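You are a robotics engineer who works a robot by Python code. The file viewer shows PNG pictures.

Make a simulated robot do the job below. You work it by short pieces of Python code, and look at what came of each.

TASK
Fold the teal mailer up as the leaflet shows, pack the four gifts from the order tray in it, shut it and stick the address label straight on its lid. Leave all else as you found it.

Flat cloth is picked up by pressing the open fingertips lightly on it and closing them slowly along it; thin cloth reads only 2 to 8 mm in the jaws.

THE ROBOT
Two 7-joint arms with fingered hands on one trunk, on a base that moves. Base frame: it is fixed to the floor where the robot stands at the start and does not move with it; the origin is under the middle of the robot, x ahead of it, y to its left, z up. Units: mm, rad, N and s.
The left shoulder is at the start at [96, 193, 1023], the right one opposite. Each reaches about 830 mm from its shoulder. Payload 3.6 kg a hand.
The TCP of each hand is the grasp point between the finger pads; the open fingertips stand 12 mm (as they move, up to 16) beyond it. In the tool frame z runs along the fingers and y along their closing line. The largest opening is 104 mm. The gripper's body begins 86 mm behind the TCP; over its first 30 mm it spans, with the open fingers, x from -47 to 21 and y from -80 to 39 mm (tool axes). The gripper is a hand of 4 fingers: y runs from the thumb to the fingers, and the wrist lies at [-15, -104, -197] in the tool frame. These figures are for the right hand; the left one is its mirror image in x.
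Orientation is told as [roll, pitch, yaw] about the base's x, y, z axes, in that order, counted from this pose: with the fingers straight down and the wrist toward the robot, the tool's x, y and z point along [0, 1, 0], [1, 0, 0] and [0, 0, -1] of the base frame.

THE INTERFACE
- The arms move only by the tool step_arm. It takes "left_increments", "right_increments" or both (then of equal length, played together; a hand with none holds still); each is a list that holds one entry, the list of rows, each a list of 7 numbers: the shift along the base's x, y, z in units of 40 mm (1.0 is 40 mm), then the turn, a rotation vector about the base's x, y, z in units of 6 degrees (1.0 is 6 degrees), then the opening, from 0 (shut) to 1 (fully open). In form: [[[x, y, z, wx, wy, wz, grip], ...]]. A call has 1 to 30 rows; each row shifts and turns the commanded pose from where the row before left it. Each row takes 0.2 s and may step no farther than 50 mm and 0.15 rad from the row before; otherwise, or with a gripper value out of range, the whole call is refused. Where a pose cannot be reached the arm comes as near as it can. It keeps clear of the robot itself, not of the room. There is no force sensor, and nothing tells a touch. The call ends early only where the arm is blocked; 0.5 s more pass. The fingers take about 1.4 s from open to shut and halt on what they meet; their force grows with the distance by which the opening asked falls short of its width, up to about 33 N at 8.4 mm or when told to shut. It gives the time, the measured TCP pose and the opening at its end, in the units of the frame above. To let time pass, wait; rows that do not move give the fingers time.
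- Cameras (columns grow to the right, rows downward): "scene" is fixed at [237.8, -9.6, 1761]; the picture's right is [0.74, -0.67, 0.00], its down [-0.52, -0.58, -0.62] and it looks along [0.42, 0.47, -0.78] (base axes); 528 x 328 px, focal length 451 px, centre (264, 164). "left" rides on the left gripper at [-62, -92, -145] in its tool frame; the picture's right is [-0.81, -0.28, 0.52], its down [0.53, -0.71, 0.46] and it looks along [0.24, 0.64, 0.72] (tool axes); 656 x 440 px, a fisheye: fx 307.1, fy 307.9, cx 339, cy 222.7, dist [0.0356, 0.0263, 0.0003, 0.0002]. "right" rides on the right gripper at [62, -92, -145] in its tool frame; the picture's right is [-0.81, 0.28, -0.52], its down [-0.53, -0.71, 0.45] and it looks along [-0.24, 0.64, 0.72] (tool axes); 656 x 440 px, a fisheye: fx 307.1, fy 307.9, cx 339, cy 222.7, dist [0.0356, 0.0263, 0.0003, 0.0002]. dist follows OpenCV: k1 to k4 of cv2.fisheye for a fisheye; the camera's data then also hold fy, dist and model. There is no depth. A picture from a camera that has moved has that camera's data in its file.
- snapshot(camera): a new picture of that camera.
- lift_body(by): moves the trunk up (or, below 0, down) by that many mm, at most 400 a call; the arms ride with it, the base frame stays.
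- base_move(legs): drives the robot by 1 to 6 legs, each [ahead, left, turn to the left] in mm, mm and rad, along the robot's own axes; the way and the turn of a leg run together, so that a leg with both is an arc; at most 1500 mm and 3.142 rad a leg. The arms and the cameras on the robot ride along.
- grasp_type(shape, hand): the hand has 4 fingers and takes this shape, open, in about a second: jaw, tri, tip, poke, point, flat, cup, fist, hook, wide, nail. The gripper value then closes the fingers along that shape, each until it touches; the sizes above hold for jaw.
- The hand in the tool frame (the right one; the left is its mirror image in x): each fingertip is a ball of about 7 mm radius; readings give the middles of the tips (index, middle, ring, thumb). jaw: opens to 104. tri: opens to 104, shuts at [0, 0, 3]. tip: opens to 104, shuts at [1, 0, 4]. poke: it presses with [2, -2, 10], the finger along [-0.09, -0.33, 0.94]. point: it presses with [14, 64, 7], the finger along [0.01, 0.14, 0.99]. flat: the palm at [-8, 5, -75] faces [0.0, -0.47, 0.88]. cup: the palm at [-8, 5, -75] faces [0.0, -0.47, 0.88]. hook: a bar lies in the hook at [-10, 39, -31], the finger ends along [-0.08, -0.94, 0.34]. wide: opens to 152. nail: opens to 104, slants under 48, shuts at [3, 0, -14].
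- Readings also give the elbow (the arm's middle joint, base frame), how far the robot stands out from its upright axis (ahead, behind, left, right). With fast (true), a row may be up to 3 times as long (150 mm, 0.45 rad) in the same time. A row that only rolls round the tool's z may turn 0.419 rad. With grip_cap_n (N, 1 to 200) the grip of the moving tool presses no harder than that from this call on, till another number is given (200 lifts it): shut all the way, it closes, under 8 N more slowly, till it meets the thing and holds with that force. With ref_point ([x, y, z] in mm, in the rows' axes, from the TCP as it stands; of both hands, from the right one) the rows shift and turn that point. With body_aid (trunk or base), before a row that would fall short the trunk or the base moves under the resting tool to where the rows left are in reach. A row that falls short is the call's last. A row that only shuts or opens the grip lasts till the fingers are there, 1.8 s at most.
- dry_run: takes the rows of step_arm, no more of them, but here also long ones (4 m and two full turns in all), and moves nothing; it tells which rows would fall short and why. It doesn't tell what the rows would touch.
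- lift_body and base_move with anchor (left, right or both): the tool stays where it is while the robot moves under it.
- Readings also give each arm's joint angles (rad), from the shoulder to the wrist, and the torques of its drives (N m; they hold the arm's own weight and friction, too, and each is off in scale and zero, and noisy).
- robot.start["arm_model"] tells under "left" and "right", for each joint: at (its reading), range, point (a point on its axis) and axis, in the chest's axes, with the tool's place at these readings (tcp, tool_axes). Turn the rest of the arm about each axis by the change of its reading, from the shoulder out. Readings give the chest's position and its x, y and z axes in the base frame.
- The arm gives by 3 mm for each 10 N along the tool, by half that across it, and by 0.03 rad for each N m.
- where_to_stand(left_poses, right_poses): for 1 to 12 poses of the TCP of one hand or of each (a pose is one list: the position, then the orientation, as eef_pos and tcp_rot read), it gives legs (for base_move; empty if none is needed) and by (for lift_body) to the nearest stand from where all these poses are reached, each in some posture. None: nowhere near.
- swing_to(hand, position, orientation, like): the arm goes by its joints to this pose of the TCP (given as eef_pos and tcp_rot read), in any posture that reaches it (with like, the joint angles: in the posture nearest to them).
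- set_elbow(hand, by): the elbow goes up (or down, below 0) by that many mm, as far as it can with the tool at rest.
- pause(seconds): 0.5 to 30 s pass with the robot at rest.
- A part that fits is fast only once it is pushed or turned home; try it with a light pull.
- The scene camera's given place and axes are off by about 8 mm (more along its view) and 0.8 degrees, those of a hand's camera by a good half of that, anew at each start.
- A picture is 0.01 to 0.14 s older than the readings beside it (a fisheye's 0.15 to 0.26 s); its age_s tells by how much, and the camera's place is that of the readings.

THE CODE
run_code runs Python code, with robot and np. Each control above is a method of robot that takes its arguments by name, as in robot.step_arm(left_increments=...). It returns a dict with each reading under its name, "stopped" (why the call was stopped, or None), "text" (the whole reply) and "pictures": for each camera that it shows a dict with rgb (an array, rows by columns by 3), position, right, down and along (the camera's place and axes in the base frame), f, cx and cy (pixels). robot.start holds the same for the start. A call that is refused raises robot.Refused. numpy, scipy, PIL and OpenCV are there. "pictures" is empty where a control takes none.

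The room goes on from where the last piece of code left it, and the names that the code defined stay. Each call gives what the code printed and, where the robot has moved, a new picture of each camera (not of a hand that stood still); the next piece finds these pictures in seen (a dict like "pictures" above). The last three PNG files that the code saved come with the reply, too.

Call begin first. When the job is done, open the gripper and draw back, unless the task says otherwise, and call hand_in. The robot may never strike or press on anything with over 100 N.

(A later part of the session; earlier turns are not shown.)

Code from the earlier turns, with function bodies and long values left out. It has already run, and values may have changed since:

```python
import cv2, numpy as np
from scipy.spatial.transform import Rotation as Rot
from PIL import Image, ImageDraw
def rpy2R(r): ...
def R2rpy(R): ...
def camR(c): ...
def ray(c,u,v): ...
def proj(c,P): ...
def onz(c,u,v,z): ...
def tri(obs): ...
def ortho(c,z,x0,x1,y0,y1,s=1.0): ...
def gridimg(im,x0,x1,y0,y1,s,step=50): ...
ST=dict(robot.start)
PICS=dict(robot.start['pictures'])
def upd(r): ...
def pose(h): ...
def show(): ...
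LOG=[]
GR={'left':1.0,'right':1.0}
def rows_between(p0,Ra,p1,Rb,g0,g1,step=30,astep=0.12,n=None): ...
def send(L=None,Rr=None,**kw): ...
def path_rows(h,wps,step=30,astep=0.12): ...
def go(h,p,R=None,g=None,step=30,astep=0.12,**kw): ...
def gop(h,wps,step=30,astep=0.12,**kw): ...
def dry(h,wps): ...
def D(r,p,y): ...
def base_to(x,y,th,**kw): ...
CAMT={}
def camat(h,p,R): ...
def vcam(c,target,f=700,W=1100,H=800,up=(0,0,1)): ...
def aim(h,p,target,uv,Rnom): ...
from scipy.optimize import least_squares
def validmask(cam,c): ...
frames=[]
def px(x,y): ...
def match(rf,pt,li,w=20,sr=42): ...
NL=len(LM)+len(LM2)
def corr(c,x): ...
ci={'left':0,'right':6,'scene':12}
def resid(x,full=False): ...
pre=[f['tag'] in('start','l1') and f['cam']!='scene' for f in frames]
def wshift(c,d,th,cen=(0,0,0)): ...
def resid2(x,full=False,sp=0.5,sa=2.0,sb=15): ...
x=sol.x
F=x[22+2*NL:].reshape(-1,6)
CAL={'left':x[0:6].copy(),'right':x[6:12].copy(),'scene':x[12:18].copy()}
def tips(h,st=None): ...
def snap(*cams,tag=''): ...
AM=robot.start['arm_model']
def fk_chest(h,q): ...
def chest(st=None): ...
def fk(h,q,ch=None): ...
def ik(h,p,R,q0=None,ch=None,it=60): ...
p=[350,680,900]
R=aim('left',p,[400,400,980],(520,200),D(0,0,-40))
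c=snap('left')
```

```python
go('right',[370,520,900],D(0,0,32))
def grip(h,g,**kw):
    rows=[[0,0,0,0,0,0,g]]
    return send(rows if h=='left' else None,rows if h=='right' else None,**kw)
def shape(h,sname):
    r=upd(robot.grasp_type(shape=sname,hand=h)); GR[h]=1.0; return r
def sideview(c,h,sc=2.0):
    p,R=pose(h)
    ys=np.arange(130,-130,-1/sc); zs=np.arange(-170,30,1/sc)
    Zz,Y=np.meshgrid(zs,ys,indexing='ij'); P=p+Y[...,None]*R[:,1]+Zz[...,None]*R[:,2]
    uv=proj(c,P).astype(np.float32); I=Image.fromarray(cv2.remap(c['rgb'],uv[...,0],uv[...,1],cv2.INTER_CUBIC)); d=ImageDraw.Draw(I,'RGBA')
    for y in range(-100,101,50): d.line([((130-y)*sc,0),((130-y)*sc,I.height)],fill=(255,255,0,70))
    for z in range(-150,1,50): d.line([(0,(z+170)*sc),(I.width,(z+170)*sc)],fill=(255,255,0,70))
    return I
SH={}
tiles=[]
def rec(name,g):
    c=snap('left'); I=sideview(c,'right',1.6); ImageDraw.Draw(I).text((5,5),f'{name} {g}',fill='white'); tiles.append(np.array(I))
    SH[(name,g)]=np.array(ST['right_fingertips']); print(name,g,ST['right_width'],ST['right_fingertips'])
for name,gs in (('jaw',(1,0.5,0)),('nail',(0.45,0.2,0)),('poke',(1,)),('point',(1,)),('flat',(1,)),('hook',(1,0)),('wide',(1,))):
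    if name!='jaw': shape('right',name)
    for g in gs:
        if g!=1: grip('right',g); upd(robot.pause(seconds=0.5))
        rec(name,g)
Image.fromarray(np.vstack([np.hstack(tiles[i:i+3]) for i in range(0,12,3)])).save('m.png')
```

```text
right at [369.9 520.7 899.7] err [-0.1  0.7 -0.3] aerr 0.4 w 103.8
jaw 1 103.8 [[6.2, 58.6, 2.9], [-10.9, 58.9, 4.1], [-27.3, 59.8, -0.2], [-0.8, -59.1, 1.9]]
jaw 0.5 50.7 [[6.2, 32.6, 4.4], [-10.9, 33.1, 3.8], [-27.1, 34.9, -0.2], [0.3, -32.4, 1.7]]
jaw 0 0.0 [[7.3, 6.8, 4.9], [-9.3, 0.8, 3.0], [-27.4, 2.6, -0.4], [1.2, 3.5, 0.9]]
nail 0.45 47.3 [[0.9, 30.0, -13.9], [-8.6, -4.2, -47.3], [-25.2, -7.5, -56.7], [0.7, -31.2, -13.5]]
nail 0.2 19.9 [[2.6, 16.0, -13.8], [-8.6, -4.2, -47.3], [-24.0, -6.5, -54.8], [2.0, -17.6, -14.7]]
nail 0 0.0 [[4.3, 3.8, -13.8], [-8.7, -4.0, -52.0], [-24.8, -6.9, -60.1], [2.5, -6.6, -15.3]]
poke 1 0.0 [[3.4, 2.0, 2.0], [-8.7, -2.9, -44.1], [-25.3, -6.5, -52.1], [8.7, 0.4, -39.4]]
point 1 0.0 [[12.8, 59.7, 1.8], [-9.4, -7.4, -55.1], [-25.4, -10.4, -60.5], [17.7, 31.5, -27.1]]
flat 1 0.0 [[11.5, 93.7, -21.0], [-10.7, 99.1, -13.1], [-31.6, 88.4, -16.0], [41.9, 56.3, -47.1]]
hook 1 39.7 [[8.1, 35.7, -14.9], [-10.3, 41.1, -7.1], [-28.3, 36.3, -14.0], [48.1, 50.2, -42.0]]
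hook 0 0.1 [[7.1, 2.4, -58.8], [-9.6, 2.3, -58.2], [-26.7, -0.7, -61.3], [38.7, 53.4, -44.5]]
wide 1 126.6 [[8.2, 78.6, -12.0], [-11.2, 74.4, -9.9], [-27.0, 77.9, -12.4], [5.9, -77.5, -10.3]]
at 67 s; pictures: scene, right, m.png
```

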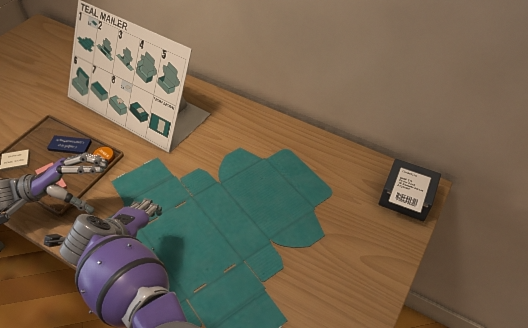

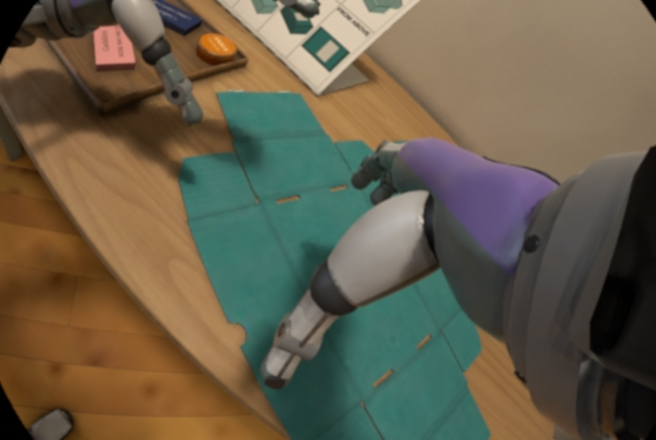

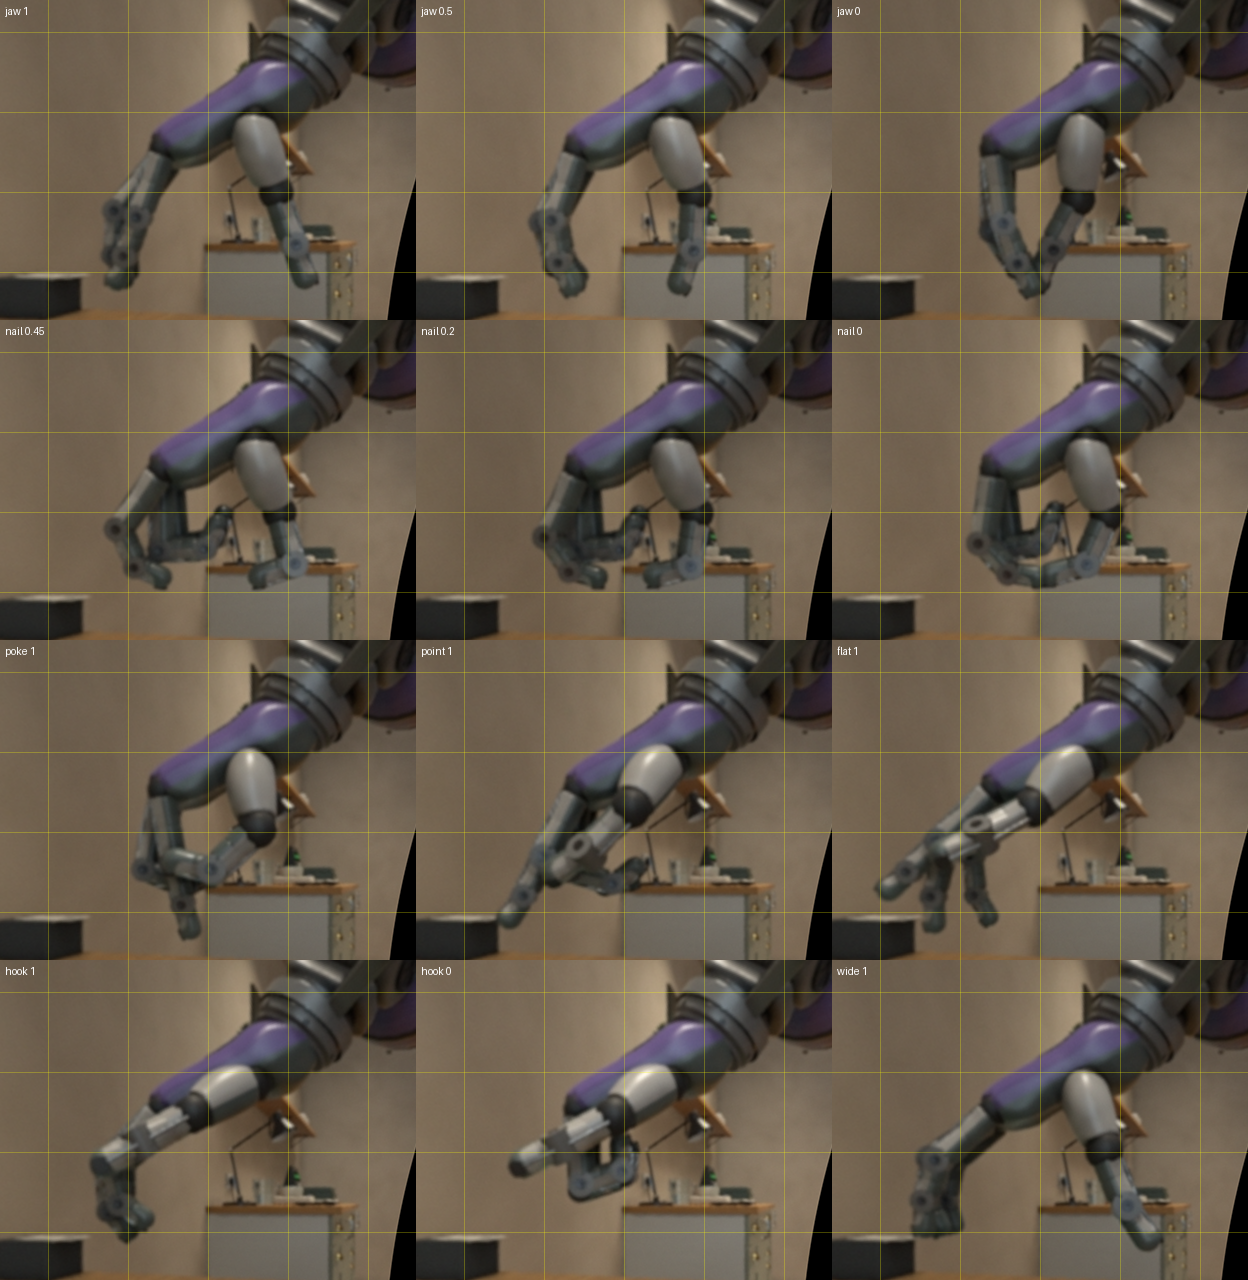

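```python
shape('right','jaw')
Lm=x[22:22+2*NL].reshape(-1,2); print(Lm[10:14])
cen=Lm[10:14].mean(0); dv=(Lm[10]+Lm[11]-Lm[12]-Lm[13]); th=np.arctan2(-dv[0],dv[1]); print(cen,np.degrees(th))
def framecam(fi):
    f=frames[fi]; c=corr(f['c'],x[ci[f['cam']]:ci[f['cam']]+6]+(F[fi] if f['cam']!='scene' else 0))
    return wshift(c,x[19:21],x[21]/1000) if pre[fi] else c
sc=2.2
us=np.arange(420,-190,-1/sc); vs=np.arange(315,-315,-1/sc)
Uu,Vv=np.meshgrid(us,vs,indexing='ij')
P=np.stack([cen[0]+Uu*np.cos(th)-Vv*np.sin(th),cen[1]+Uu*np.sin(th)+Vv*np.cos(th),np.full_like(Uu,x[18])],-1)
acc=np.zeros(P.shape[:2]+(3,)); ws=np.zeros(P.shape[:2])
for fi,f in enumerate(frames):
    if not f['tag'].startswith('cal'): continue
    c=framecam(fi); uv=proj(c,P).astype(np.float32)
    im=cv2.remap(c['rgb'],uv[...,0],uv[...,1],cv2.INTER_CUBIC).astype(float)
    m=cv2.remap(cv2.GaussianBlur(cv2.erode(validmask(f['cam'],c),np.ones((9,9))),(15,15),0),uv[...,0],uv[...,1],cv2.INTER_LINEAR)/255.
    dd=P-c['position']; dist=np.linalg.norm(dd,axis=-1); w=m*((-dd[...,2]/dist)**0.7/dist*300)**10
    acc+=im*w[...,None]; ws+=w
MOS=np.clip(acc/np.maximum(ws,1e-12)[...,None]*1.5,0,255).astype(np.uint8)
gridimg(MOS,-190,420,-315,315,sc,50).save('a.png')
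```

```text
[[539.1 613.5]
 [458.7 621.5]
 [513.7 388.2]
 [434.  397.4]]
[486.4 505.1] -6.376653736710559
at 68 s; pictures: scene, right, a.png
```

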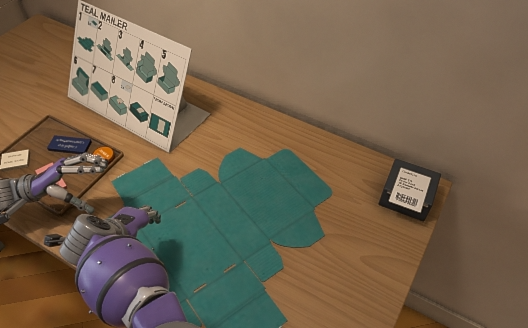

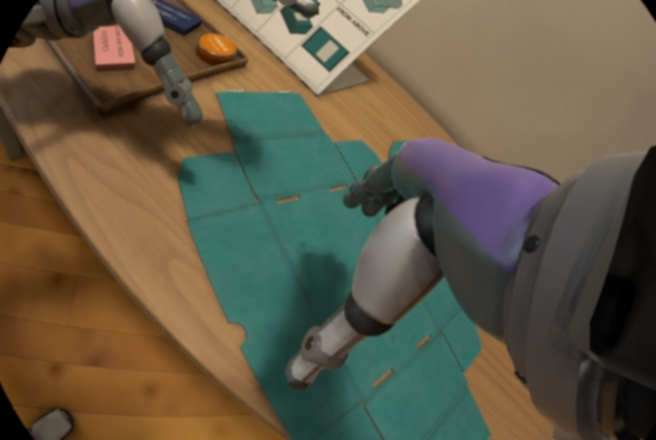

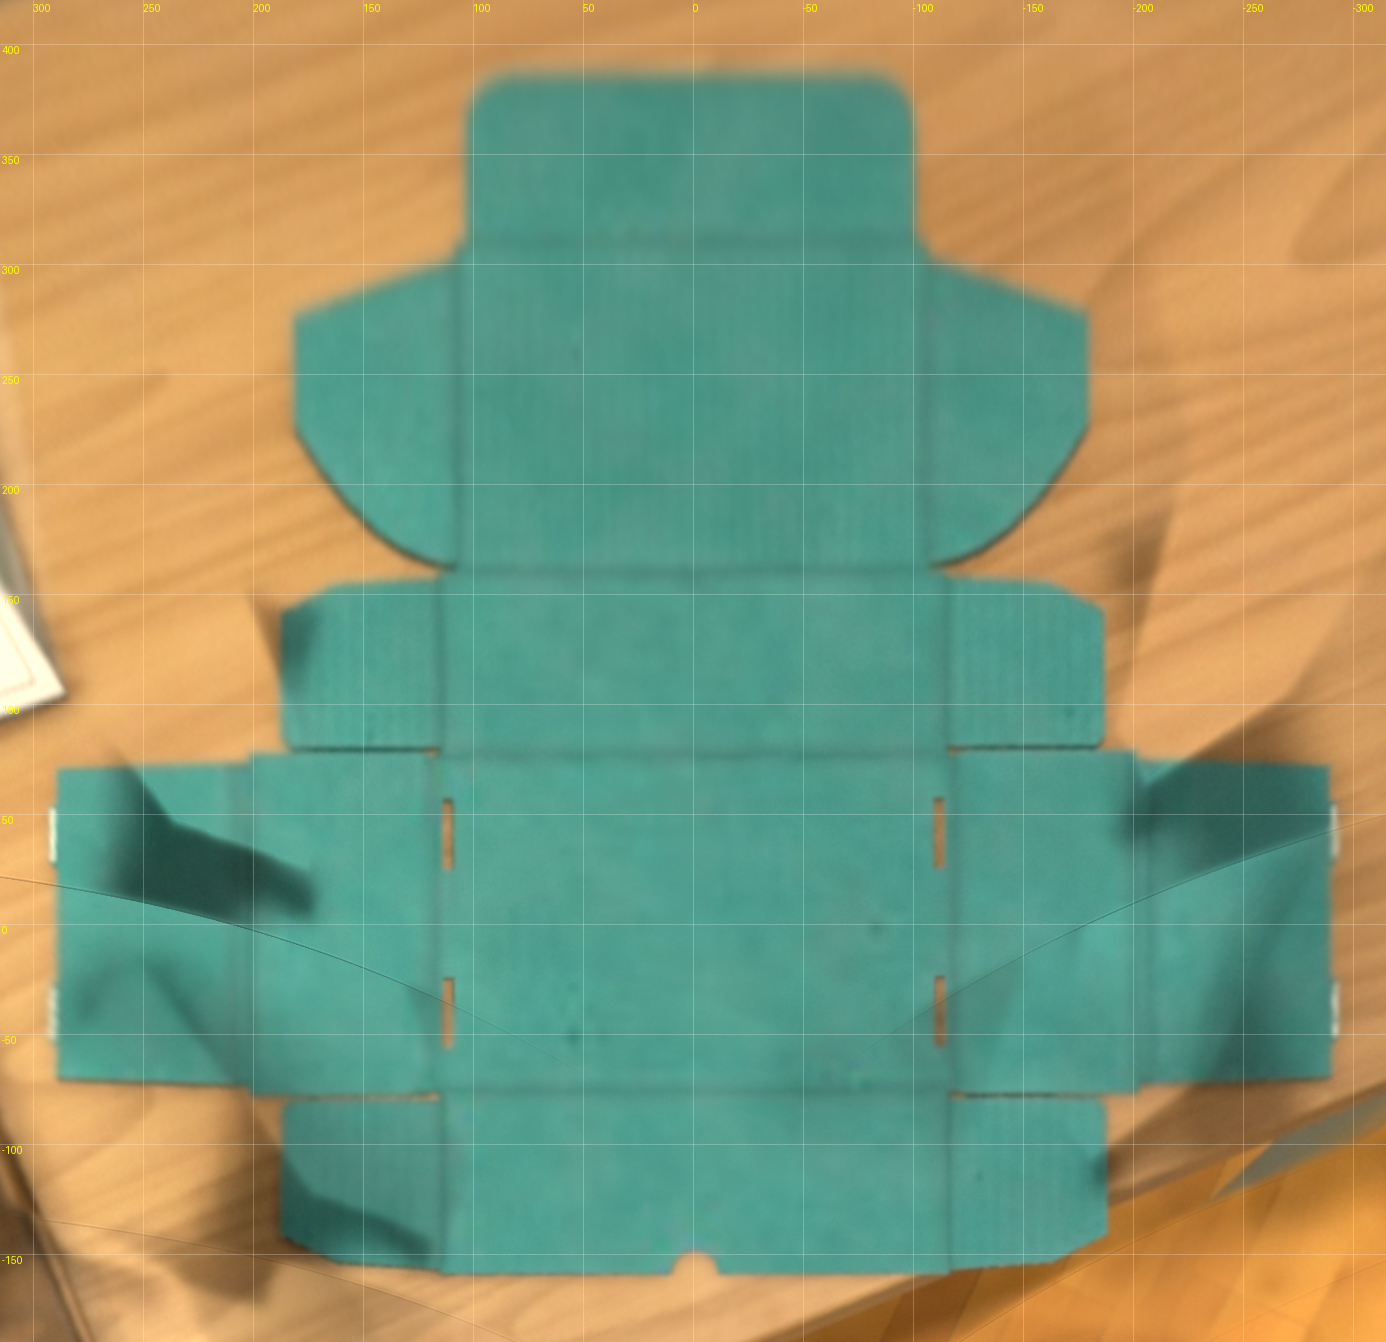

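```python
ZT=777.0
def B2W(u,v,z=0,bf=None):
    cx,cy,t=bf if bf is not None else BF
    return np.array([cx+u*np.cos(t)-v*np.sin(t),cy+u*np.sin(t)+v*np.cos(t),ZT+z])
BF=(486.4,505.1,np.radians(-6.38))
fi=[i for i,f in enumerate(frames) if f['tag']=='cal0' and f['cam']=='right'][0]
c=framecam(fi)
print('feet',onz(c,35,395,30),onz(c,88,420,30))
gridimg(ortho(c,ZT,150,1150,-100,900,1.0),150,1150,-100,900,1.0,100).save('a.png')
go('left',[300,850,1050],D(0,-30,17))
go('right',[400,200,1050],D(0,-10,17))
R=aim('right',[330,200,1000],[-50,450,800],(130,300),D(0,30,100)); print(np.degrees(R2rpy(R)),ik('right',[330,200,1000],R))
```

```text
feet [-27.8 567.8  30. ] [ -3.8 370.4  30. ]
left at [ 300.   850.2 1053.2] err [0.  0.2 3.2] aerr 0.3 w 103.8
right at [ 400.1  201.  1048.7] err [ 0.1  1.  -1.3] aerr 0.2 w 97.2
[ 40.5 -30.3  72.2] (array([ 1.5,  1.2, -1.4,  1.2,  2.8, -1.6, -1.3]), np.float64(0.03810603208779237), np.float64(0.0049714019530634635))
at 74 s; pictures: scene, right, left, a.png
```

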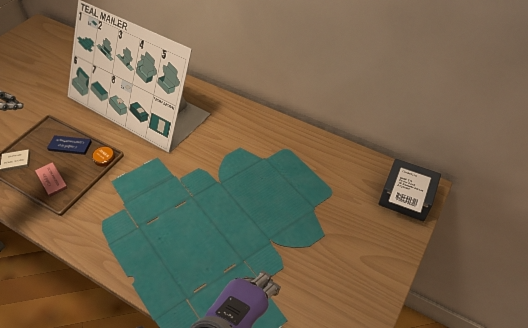

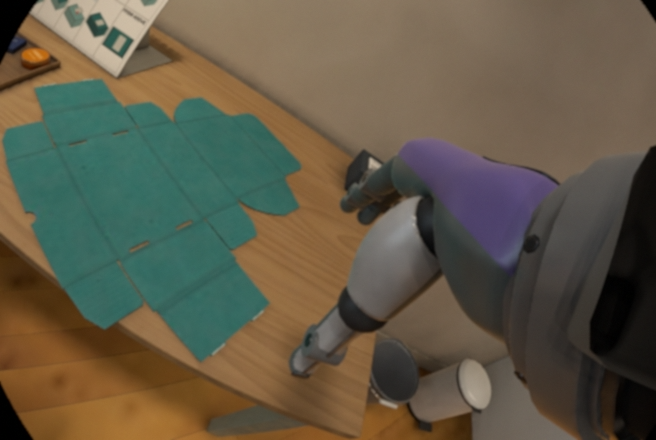

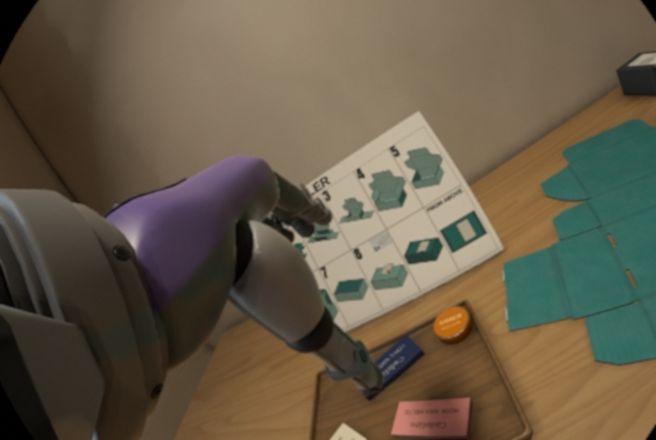

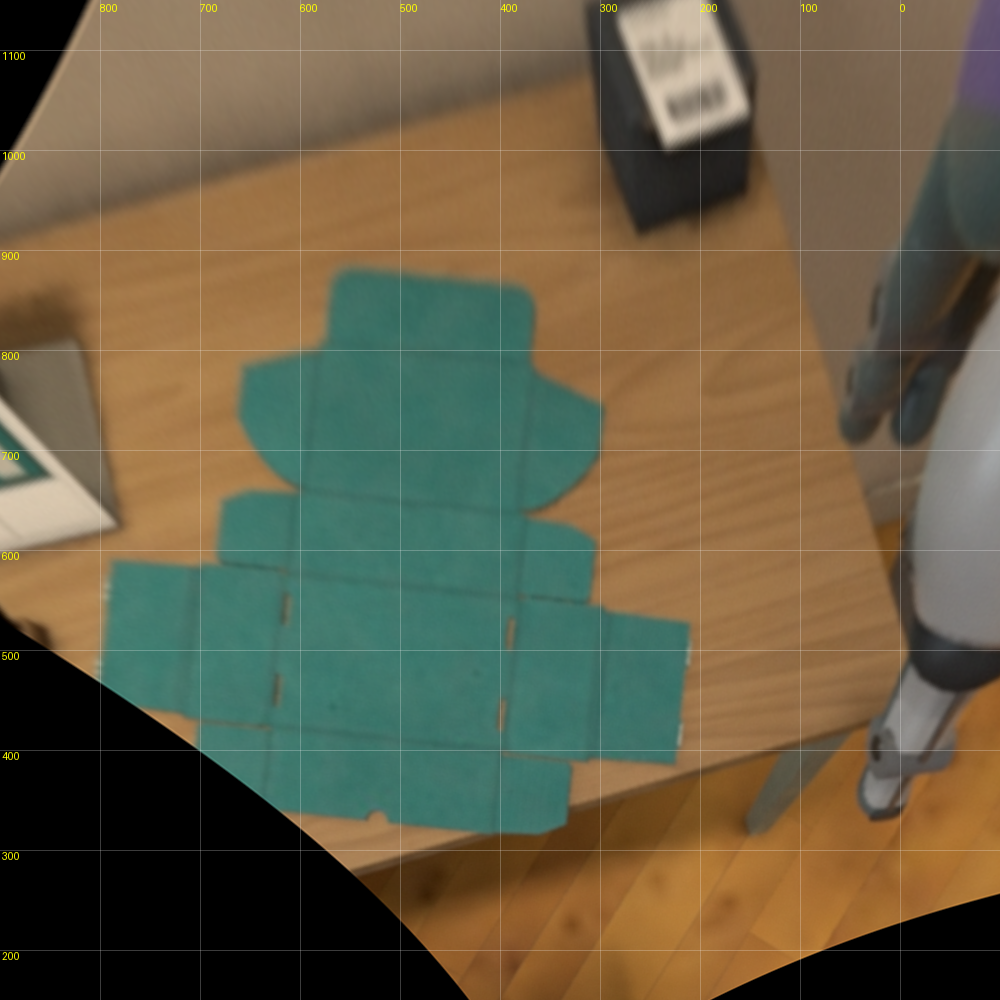

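```python
def orthoF(c,fr,z,u0,u1,v0,v1,s=1.0,grid=50,gain=1.3):
    us=np.arange(u1,u0,-1/s); vs=np.arange(v1,v0,-1/s); U,V=np.meshgrid(us,vs,indexing='ij')
    cx,cy,t=fr
    P=np.stack([cx+U*np.cos(t)-V*np.sin(t),cy+U*np.sin(t)+V*np.cos(t),np.full_like(U,ZT+z)],-1)
    uv=proj(c,P).astype(np.float32)
    im=np.clip(cv2.remap(c['rgb'],uv[...,0],uv[...,1],cv2.INTER_CUBIC)*gain,0,255).astype(np.uint8)
    return gridimg(im,u0,u1,v0,v1,s,grid) if grid else im
TH=np.radians(16.1); TF=(0,0,TH)
cr,cl,cs=snap('right','left','scene')
orthoF(cr,TF,0,350,1200,-250,900,1.0).save('a.png')
orthoF(cs,TF,0,350,1200,-250,1100,1.0).save('b.png')
print(ST['right_fingertips'],ST['right_width'])
```

```text
[[6.6, 59.2, 2.0], [-11.5, 59.0, 4.1], [-27.5, 60.4, -0.7], [0.1, -59.3, 1.7]] 97.2
at 76 s; pictures: a.png, b.png
```

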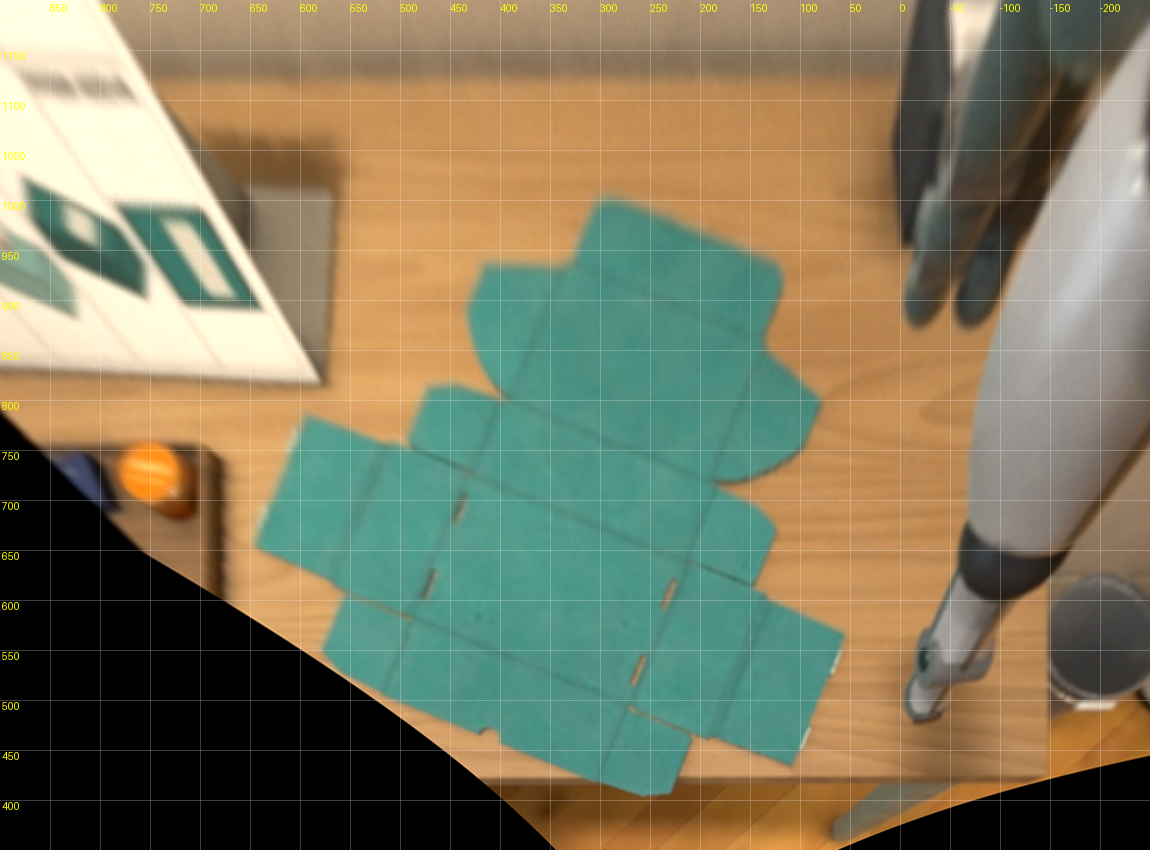

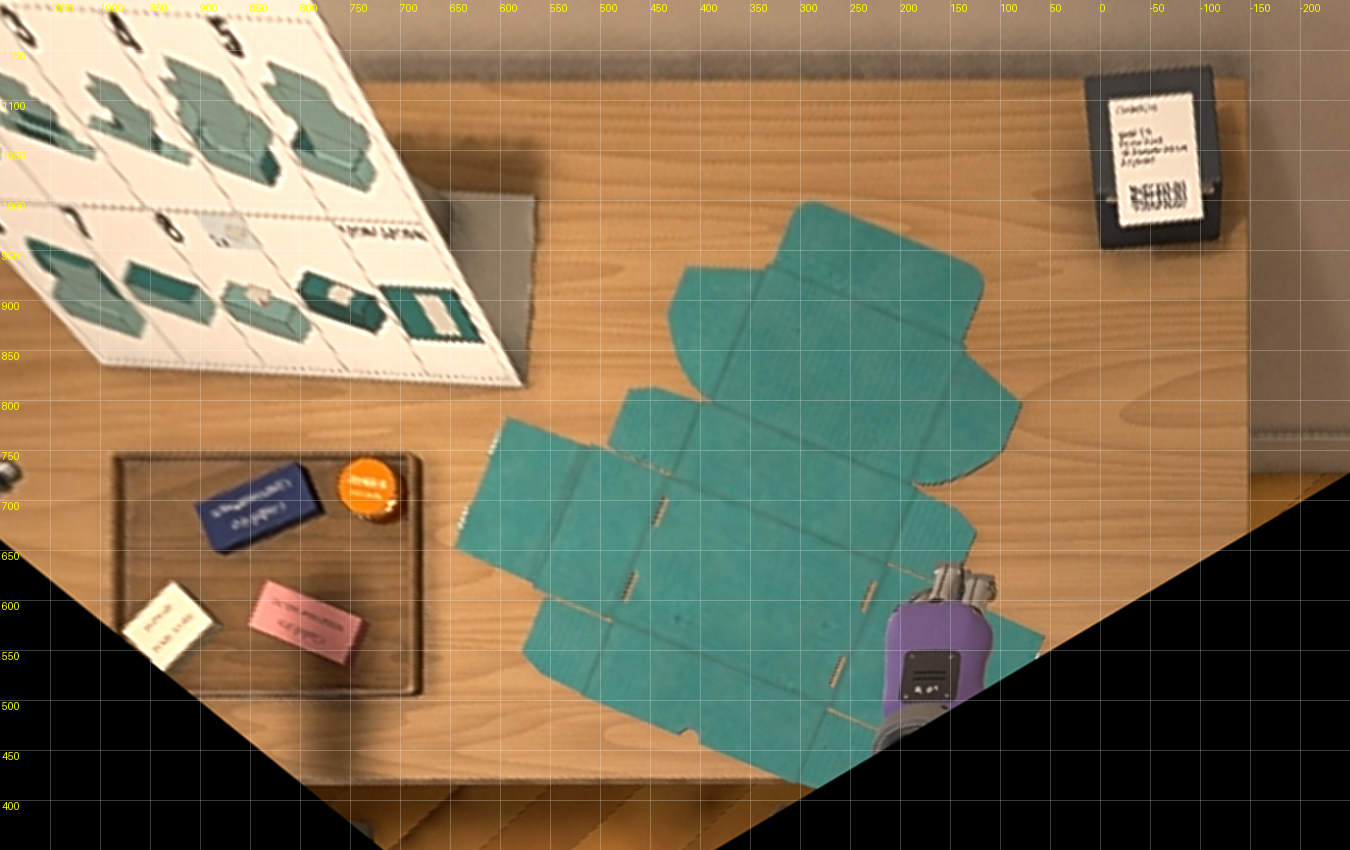

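```python
RT=Rot.from_rotvec([0,0,TH]).as_matrix()
def T(x,y,z): return RT@np.array([x,y,0.])+[0,0,ZT+z]
def Tinv(p): return (np.asarray(p)-[0,0,ZT])@RT
def Dt(r,p,y): return RT@D(r,p,y)
def chest_at(tx,ty,dth,lift):
    off=np.interp(lift,[-250,0,200,286],[100,84,42,15]); pit=np.radians(np.interp(lift,[-250,0,200,286],[48,36.8,23.5,14]))
    Rz=Rot.from_rotvec([0,0,TH+dth]).as_matrix(); b=T(tx,ty,0); b[2]=0
    return b+Rz@[off,0,1034+0.975*lift], Rz@Rot.from_rotvec([0,pit,0]).as_matrix()
SEEDS=[[0.6,0.8,0,1.5,0.5,-0.8,0.5],[1.0,1.2,-0.5,1.6,1.2,-1.4,0.2],[0.3,0.5,-0.5,1.5,0,0.5,1.0],[1.5,0.7,-1.4,1.8,0.7,-1.4,1.5]]
print([np.round(ST[h+'_joint angles'],2).tolist() for h in('left','right')])
def ikbest(h,p,R,ch=None):
    best=None
    for s0 in [ST[h+'_joint angles']]+SEEDS:
        q,e,a=ik(h,p,R,s0,ch)
        lim=np.array(AM[h]['range']); mg=np.min(np.minimum(q-lim[:,0],lim[:,1]-q))
        sc_=e+3*a-mg*0.1
        if best is None or sc_<best[0]: best=(sc_,q,e,a,mg)
    return best[1:]
for lift in(0,100,200):
  for sx in (130,190):
    ch=chest_at(sx,300,0,lift); out=[]
    for h,p,R in [('left',T(560,300,10),Dt(0,0,-90)),('left',T(660,300,10),Dt(0,0,-90)),('right',T(660,300,10),Dt(0,0,90)),('right',T(400,250,-20),Dt(0,-70,30)),('right',T(860,140,10),Dt(0,0,0)),('right',T(860,140,10),Dt(0,0,90)),('right',T(660,0,10),Dt(0,0,90)),('right',T(860,300,300),Dt(0,-30,0))]:
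        q,e,a,mg=ikbest(h,p,R,ch); out.append(f'{e:.0f}/{a:.0f}/{mg:.2f}')
    print(lift,sx,out)
```

```text
[[-0.34, 1.18, 0.66, 2.51, 0.34, -1.0, 1.08], [2.0, 1.54, -1.6, 2.23, 1.1, -0.87, 0.68]]
0 130 ['0/0/0.45', '0/0/0.89', '0/0/0.89', '0/0/0.20', '0/0/0.85', '35/3/0.52', '0/0/0.66', '0/0/0.62']
0 190 ['0/0/0.22', '0/0/0.45', '0/0/0.45', '0/0/0.24', '0/0/0.86', '0/0/0.57', '0/0/0.71', '0/0/0.44']
100 130 ['0/0/0.62', '0/0/0.68', '0/0/0.87', '0/0/0.61', '0/0/0.62', '69/4/0.46', '0/0/0.43', '0/0/0.42']
100 190 ['0/0/0.40', '0/0/0.79', '0/0/0.79', '0/0/0.43', '0/0/0.85', '21/1/0.42', '0/0/0.81', '0/0/0.57']
200 130 ['0/0/0.87', '0/0/0.44', '0/0/0.74', '0/0/0.45', '12/1/0.31', '114/6/0.46', '0/0/0.72', '0/0/0.66']
200 190 ['0/0/0.68', '0/0/0.73', '0/0/0.73', '0/0/0.54', '0/0/0.76', '59/3/0.51', '0/0/0.91', '0/0/0.75']
at 76 s; pictures: none, as the robot has not moved
```

```python
b=T(160,300,0); base_to(b[0],b[1],TH)
upd(robot.lift_body(by=-110))
def show():
    for h in ('left','right'):
        p,R=pose(h)
        print(h,Tinv(p),np.degrees(R2rpy(RT.T@R)),'w',ST[h+'_width'],ST[h+'_shape'],'q',[round(a,2) for a in ST[h+'_joint angles']],'el',Tinv(ST[h+'_elbow']).round())
    bx=ST['robot x, y, heading']; print('base',Tinv([bx[0],bx[1],0])[:2],round(np.degrees(bx[2]-TH),1),'chest',Tinv(ST['chest position']),'trunk',ST['trunk travel left (down, up)'],'t',ST['clock'])
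show()
```

```text
base [73.5, 334.1, 0.281] [542.0, 260.0, 564.0, 569.0]
left [591.3 656.  110.9] [  1.3 -22.1   9.9] w 103.8 jaw q [-0.02, 0.94, 0.51, 2.51, 0.43, -1.1, 0.77] el [168. 756. 178.]
right [629.6   0.4 163.3] [ -0.2 -10.   10.7] w 97.2 jaw q [1.31, 1.63, -0.76, 2.31, 1.09, -0.85, 0.71] el [ 258. -201.  344.]
base [163.2 300.6] 0.0 chest [224.4 302.2 346.2] trunk [-342.0, 194.0] t 82.5
at 83 s; pictures: scene, right, left
```

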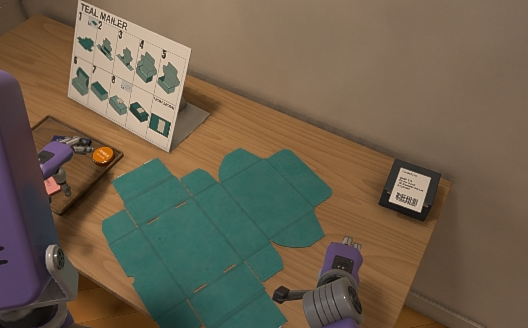

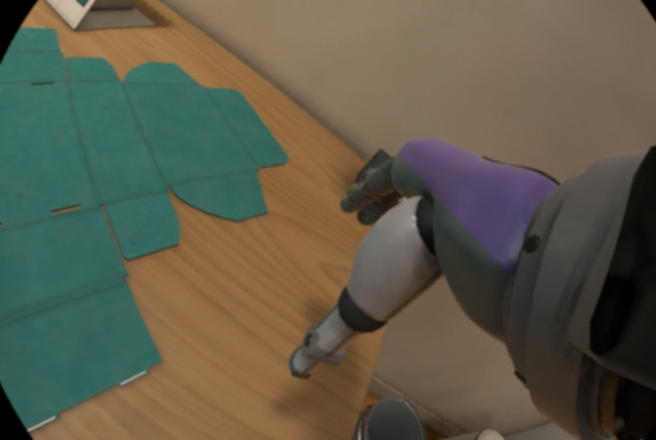

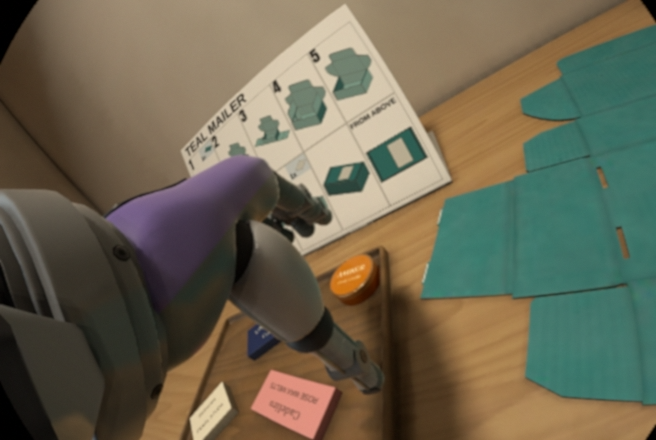

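```python
def gt(h,p,rpy=None,g=None,**kw):
    return gtp(h,[(p,rpy,g)],**kw)
def _w(w):
    R=None if (len(w)<2 or w[1] is None) else (RT@w[1] if np.shape(w[1])==(3,3) else Dt(*w[1]))
    return (T(*w[0]),R,None if len(w)<3 else w[2])
def gtp(h,wps,step=30,astep=0.12,quiet=False,**kw):
    W=[_w(w) for w in wps]; rows=path_rows(h,W,step,astep)
    r=send(rows if h=='left' else None,rows if h=='right' else None,**kw)
    p,R=pose(h); Rt=[w[1] for w in W if w[1] is not None]
    if not quiet: print(h,'at',Tinv(p),'err',Tinv(p)-np.asarray(wps[-1][0]),'aerr',round(np.degrees(Rot.from_matrix(R@Rt[-1].T).magnitude()),1) if Rt else '','w',ST[h+'_width'])
    return r
def rel(h,d,rv=(0,0,0),n=1,g=None,**kw):
    g=GR[h] if g is None else g
    rows=[list(RT@np.array(d,float)/n/40)+list(RT@np.array(rv,float)/n/6)+[g]]*n
    return send(rows if h=='left' else None,rows if h=='right' else None,**kw)
print(Tinv([486.4,505.1,ZT]))
gtp('left',[([600,560,170],(0,-15,0)),([607,350,100],(0,0,-80)),([607,350,26],)])
show()
for i in range(10):
    rel('left',[0,0,-2]); print(i,Tinv(ST['left_eef_pos']),np.degrees(R2rpy(RT.T@pose('left')[1])),Tinv(tips('left'))[:,2],ST['left_joint torques'])
```

```text
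[607.4 350.4   0. ]
left at [593.8 654.4 111.3] err [-13.2 304.4  85.3] aerr 91.7 w 103.8
left [593.8 654.4 111.3] [  1.1 -21.6   9.5] w 103.8 jaw q [-0.01, 0.96, 0.51, 2.5, 0.45, -1.11, 0.77] el [174. 758. 178.]
right [629.3   0.7 161.1] [ -0.2 -10.   10.7] w 97.2 jaw q [1.31, 1.62, -0.76, 2.31, 1.09, -0.85, 0.71] el [ 258. -201.  344.]
base [163.3 300.6] 0.0 chest [224.4 302.3 346.1] trunk [-342.0, 194.0] t 85.1
0 [593.8 654.1 109.9] [  1.1 -21.6   9.5] [128.  128.3 132.7  87.5] [1.14, 8.67, 4.32, 2.83, -0.68, 0.68, -0.05]
1 [594.9 653.8 107. ] [  1.1 -21.5   9.5] [125.  125.4 129.7  84.6] [1.53, 8.49, 4.41, 2.39, -0.62, 0.67, 0.0]
2 [593.2 653.4 105.4] [  1.1 -21.6   9.5] [123.5 123.8 128.2  83. ] [2.12, 9.57, 3.98, 2.4, -0.63, 0.59, 0.04]
3 [593.6 653.1 102.4] [  1.1 -21.6   9.5] [120.5 120.8 125.2  80. ] [1.26, 8.7, 4.33, 2.52, -0.65, 0.69, -0.03]
4 [594.9 653.6 101.1] [  1.1 -21.6   9.5] [119.2 119.5 123.9  78.7] [1.18, 8.47, 4.18, 2.39, -0.65, 0.7, -0.06]
5 [593.6 653.3  98.1] [  1.1 -21.6   9.5] [116.2 116.5 120.9  75.7] [1.38, 8.44, 4.26, 2.4, -0.67, 0.7, -0.02]
6 [593.3 653.7  95.6] [  1.1 -21.6   9.5] [113.7 114.  118.4  73.2] [0.96, 8.43, 4.36, 2.54, -0.65, 0.69, -0.05]
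7 [594.1 653.6  94.1] [  1.1 -21.6   9.5] [112.2 112.5 116.9  71.7] [1.25, 8.47, 4.22, 2.5, -0.64, 0.69, -0.06]
8 [594.2 654.2  92.6] [  1.1 -21.6   9.5] [110.7 111.  115.4  70.2] [0.97, 8.29, 4.31, 2.62, -0.63, 0.7, -0.05]
9 [594.2 654.9  91.2] [  1.1 -21.6   9.5] [109.3 109.6 114.   68.8] [1.05, 8.28, 4.37, 2.67, -0.66, 0.7, -0.06]
at 91 s; pictures: scene, left
```

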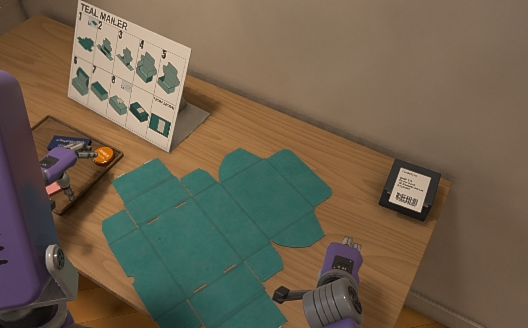

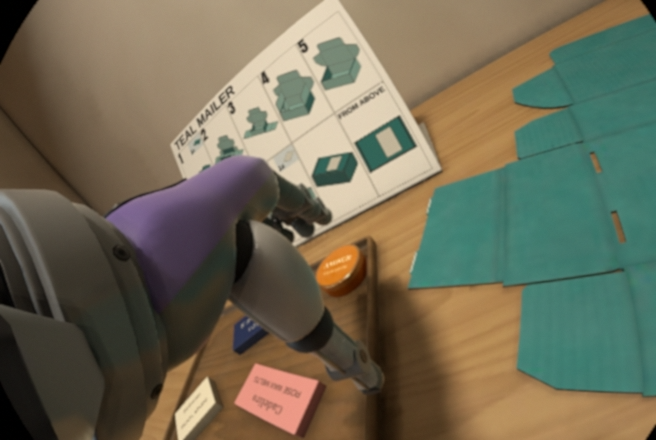

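```python
class Short(Exception): pass
LAST=[None]
def send(L=None,Rr=None,strict=True,**kw):
    n=max(len(L or []),len(Rr or []))
    if L: L=L+[[0,0,0,0,0,0,L[-1][6]]]*(n-len(L))
    if Rr: Rr=Rr+[[0,0,0,0,0,0,Rr[-1][6]]]*(n-len(Rr))
    for i in range(0,n,30):
        a={}
        if L: a['left_increments']=[[[float(x) for x in row] for row in L[i:i+30]]]; GR['left']=L[i:i+30][-1][6]
        if Rr: a['right_increments']=[[[float(x) for x in row] for row in Rr[i:i+30]]]; GR['right']=Rr[i:i+30][-1][6]
        r=upd(robot.step_arm(**a,**kw)); LAST[0]=r
        extra=[l for l in r['text'].split('\n') if not l.startswith(('clock','left_','right_','trunk travel','robot x','stands out','chest '))]
        if extra: print('MSG:',extra)
        if (r.get('stopped') or any('short' in l for l in extra)):
            if strict: raise Short(str(r.get('stopped'))+str(extra))
            break
    return r
print(dry('left',[_w(([600,560,170],(0,-15,0)))]))
print(dry('left',[_w(([680,560,150],(0,-15,-10))),_w(([640,350,100],(0,0,-80))),_w(([607,350,26],))]))
```

```text
left hand would fall short: row 1 (row 1: joint 4 at its end (1 is at the shoulder); short by 104.0 mm and 0.175 rad; the last pose is in reach with the trunk moved by 100.0 mm; with body_aid the robot looks for a place from which the rows are in reach)
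left fingertips at the last pose, as now bent (base frame): [[478.0, 713.0, 958.0], [474.0, 730.0, 957.0], [469.0, 746.0, 962.0], [367.0, 687.0, 929.0]]
every row is in reach
left fingertips at the last pose, as now bent (base frame): [[507.0, 448.0, 799.0], [522.0, 455.0, 798.0], [538.0, 461.0, 802.0], [460.0, 556.0, 800.0]]
at 93 s; pictures: scene
```

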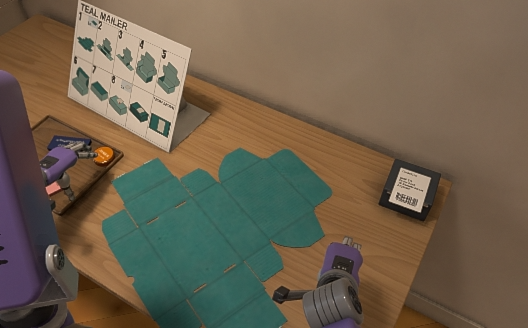

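```python
gtp('left',[([680,560,150],(0,-15,-10)),([640,350,100],(0,0,-80)),([607,350,26],)])
show()
assert np.linalg.norm(Tinv(ST['left_eef_pos'])-[607,350,26])<8
for i in range(10):
    rel('left',[0,0,-2]); print(i,Tinv(ST['left_eef_pos']),np.degrees(R2rpy(RT.T@pose('left')[1])),Tinv(tips('left'))[:,2],ST['left_joint torques'])
```

```text
MSG: ["left joints allow a turn about the tool's z of: [2.967, -1.571]"]
left at [607.4 349.1  26.3] err [ 0.4 -0.9  0.3] aerr 0.4 w 103.8
left [607.4 349.1  26.3] [  0.3  -0.1 -79.8] w 103.8 jaw q [1.24, 0.66, -0.82, 1.98, 1.24, -1.3, -0.43] el [421. 664. 149.]
right [629.2   0.8 161.2] [ -0.2 -10.   10.7] w 97.2 jaw q [1.31, 1.62, -0.76, 2.31, 1.09, -0.85, 0.71] el [ 258. -201.  344.]
base [163.2 300.6] 0.0 chest [224.4 302.4 346.1] trunk [-342.0, 194.0] t 98.8
MSG: ["left joints allow a turn about the tool's z of: [2.967, -1.571]"]
0 [606.6 348.9  24.6] [  0.3  -0.1 -79.8] [21.4 21.  24.8 23.6] [10.48, 2.52, 4.63, 2.93, 0.25, 0.59, -0.07]
MSG: ["left joints allow a turn about the tool's z of: [2.967, -1.571]"]
1 [606.6 350.4  22.1] [  0.3  -0.1 -79.8] [18.9 18.5 22.3 21.1] [10.37, 2.64, 4.74, 2.97, 0.23, 0.61, -0.08]
MSG: ["left joints allow a turn about the tool's z of: [2.967, -1.571]"]
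2 [605.9 347.9  19.9] [  0.3  -0.1 -79.8] [16.7 16.3 20.1 18.9] [11.09, 2.51, 4.58, 2.8, 0.28, 0.5, -0.04]
MSG: ["left joints allow a turn about the tool's z of: [2.967, -2.269]"]
3 [606.7 349.2  17.7] [  0.4  -0.1 -79.8] [14.6 14.2 18.  16.7] [10.26, 2.88, 4.44, 2.85, 0.19, 0.63, -0.07]
MSG: ["left joints allow a turn about the tool's z of: [2.967, -1.571]"]
4 [605.7 348.   17.2] [  0.4  -0.3 -79.8] [14.3 13.9 17.8 15.9] [9.71, 2.96, 4.08, 2.44, 0.34, 0.25, -0.07]
MSG: ["left joints allow a turn about the tool's z of: [2.967, -2.269]"]
5 [605.5 347.5  17.6] [  0.5  -0.7 -79.7] [15.1 14.8 18.6 15.9] [8.16, 3.68, 3.29, 2.05, 0.07, 0.08, -0.09]
MSG: ["left joints allow a turn about the tool's z of: [2.967, -1.745]"]
6 [605.8 347.6  17.6] [  0.6  -1.1 -79.6] [15.5 15.2 19.1 15.5] [6.74, 3.58, 2.21, 1.68, -0.08, -0.08, -0.11]
MSG: ["left joints allow a turn about the tool's z of: [2.967, -1.745]"]
7 [606.  347.6  17.4] [  0.6  -1.3 -79.6] [15.4 15.2 19.  15.2] [6.02, 3.77, 1.37, 0.57, -0.31, -0.3, -0.08]
MSG: ["left joints allow a turn about the tool's z of: [2.967, -1.745]"]
8 [606.5 349.4  15.5] [  0.7  -1.4 -79.8] [13.7 12.9 17.4 11.6] [4.72, 4.26, 0.33, -0.05, -0.57, -0.53, -0.15]
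MSG: ["left joints allow a turn about the tool's z of: [2.967, -1.745]"]
9 [606.3 349.   15.3] [  0.9  -1.7 -79.8] [13.7 13.  17.6 12.2] [4.32, 3.63, -0.83, -0.42, -0.73, -0.78, -0.07]
at 105 s; pictures: scene, left
```

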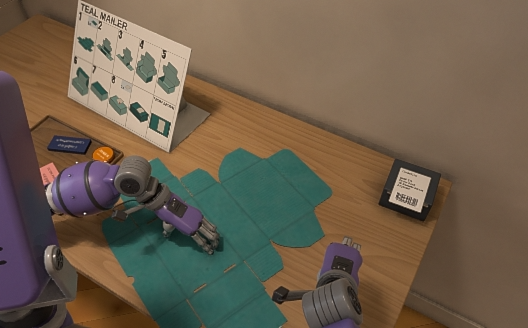

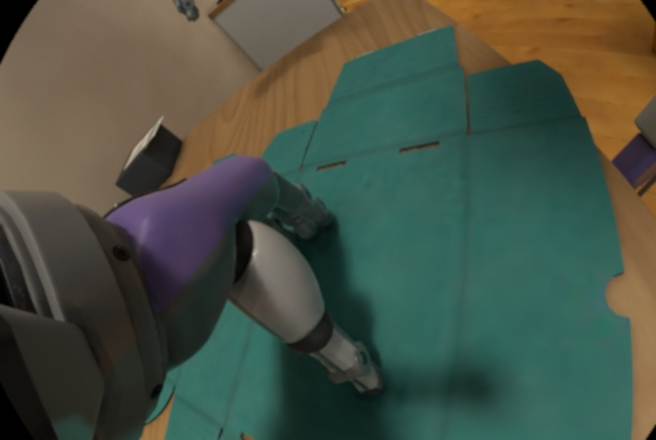

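```python
def resid3(xx): return np.r_[resid2(xx),(xx[18]-781.7)/0.5*0.3*2]
sol=least_squares(resid3,x); x=sol.x; F=x[22+2*NL:].reshape(-1,6); print(x[:22],sol.cost)
CAL={'left':x[0:6].copy(),'right':x[6:12].copy(),'scene':x[12:18].copy()}
Lm=x[22:22+2*NL].reshape(-1,2); print(Lm[10:14],Lm[10:14].mean(0))
CMD={'left':(T(606.6,349,6.0),Dt(0.3,-0.1,-79.8)),'right':pose('right')}
ZT=780.0
def sync(*hs):
    for h in hs: CMD[h]=pose(h)
def cmd(h): return Tinv(CMD[h][0]),np.degrees(R2rpy(RT.T@CMD[h][1]))
def path_rows(h,wps,step=30,astep=0.12,start=None):
    p,R=start or CMD[h]; g=GR[h]; rows=[]
    for w in wps:
        p1=np.asarray(w[0],float); R1=R if (len(w)<2 or w[1] is None) else w[1]; g1=g if (len(w)<3 or w[2] is None) else w[2]
        rows+=rows_between(p,R,p1,R1,g,g1,step,astep); p,R,g=p1,R1,g1
    return rows
def integ(h,rows):
    p,R=CMD[h]
    for r in rows:
        p=p+40*np.array(r[:3]); R=Rot.from_rotvec(np.radians(6*np.array(r[3:6]))).as_matrix()@R
    CMD[h]=(p,R)
def send(L=None,Rr=None,strict=True,**kw):
    n=max(len(L or []),len(Rr or []))
    if L: L=L+[[0,0,0,0,0,0,L[-1][6]]]*(n-len(L))
    if Rr: Rr=Rr+[[0,0,0,0,0,0,Rr[-1][6]]]*(n-len(Rr))
    for i in range(0,n,30):
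        a={}
        for h,rows in(('left',L),('right',Rr)):
            if rows: a[h+'_increments']=[[[float(np.clip(v,0,1)) if k==6 else float(v) for k,v in enumerate(row)] for row in rows[i:i+30]]]
        r=upd(robot.step_arm(**a,**kw)); LAST[0]=r
        for h,rows in(('left',L),('right',Rr)):
            if rows: integ(h,rows[i:i+30]); GR[h]=rows[i:i+30][-1][6]
        extra=[l for l in r['text'].split('\n') if not l.startswith(('clock','left_','right_','trunk travel','robot x','stands out','chest ')) and 'joints allow' not in l]
        if extra: print('MSG:',extra)
        if (r.get('stopped') or any('short' in l for l in extra)):
            for h,rows in(('left',L),('right',Rr)):
                if rows: sync(h)
            if strict: raise Short(str(r.get('stopped'))+str(extra))
            break
    return r
snap('left','right','scene')
for h in ('left','right'):
    p,R=pose(h); c=PICS[h]
    CAMT[h]=(R.T@(c['position']-p),R.T@camR(c))
print(cmd('left'))
gt('left',[606.6,349,7.0])
gt('left',[540,300,7.0],(0.3,-0.1,-79.8+22.5),step=12,astep=0.05)
print(ST['left_joint torques'])
cl,cr,cs=snap('left','right','scene')
orthoF(cl,TF,2,300,1000,-50,700,1.3).save('a.png')
orthoF(cs,TF,2,300,1000,-50,700,1.3).save('b.png')
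```

```text
[ -0.5  -2.7  -8.3   4.9   9.5  -2.1   1.3   5.4  -9.3   2.6   4.9   4.2   5.5   8.9  12.4  13.6  18.9  17.3 781.5  -1.2   1.1  -4.7] 14.130147916311417
[[539.3 613.5]
 [459.  621.5]
 [513.8 388.4]
 [434.2 397.6]] [486.6 505.3]
(array([606.6, 349. ,   3. ]), array([  0.3,  -0.1, -79.8]))
left at [606.3 349.4  12.7] err [-0.3  0.4  5.7] aerr  w 102.9
left at [542.5 298.5  13.5] err [ 2.5 -1.5  6.5] aerr 1.2 w 93.9
[3.16, 2.64, -1.35, 1.14, 1.24, -1.0, -0.08]
at 110 s; pictures: scene, left, a.png, b.png
```

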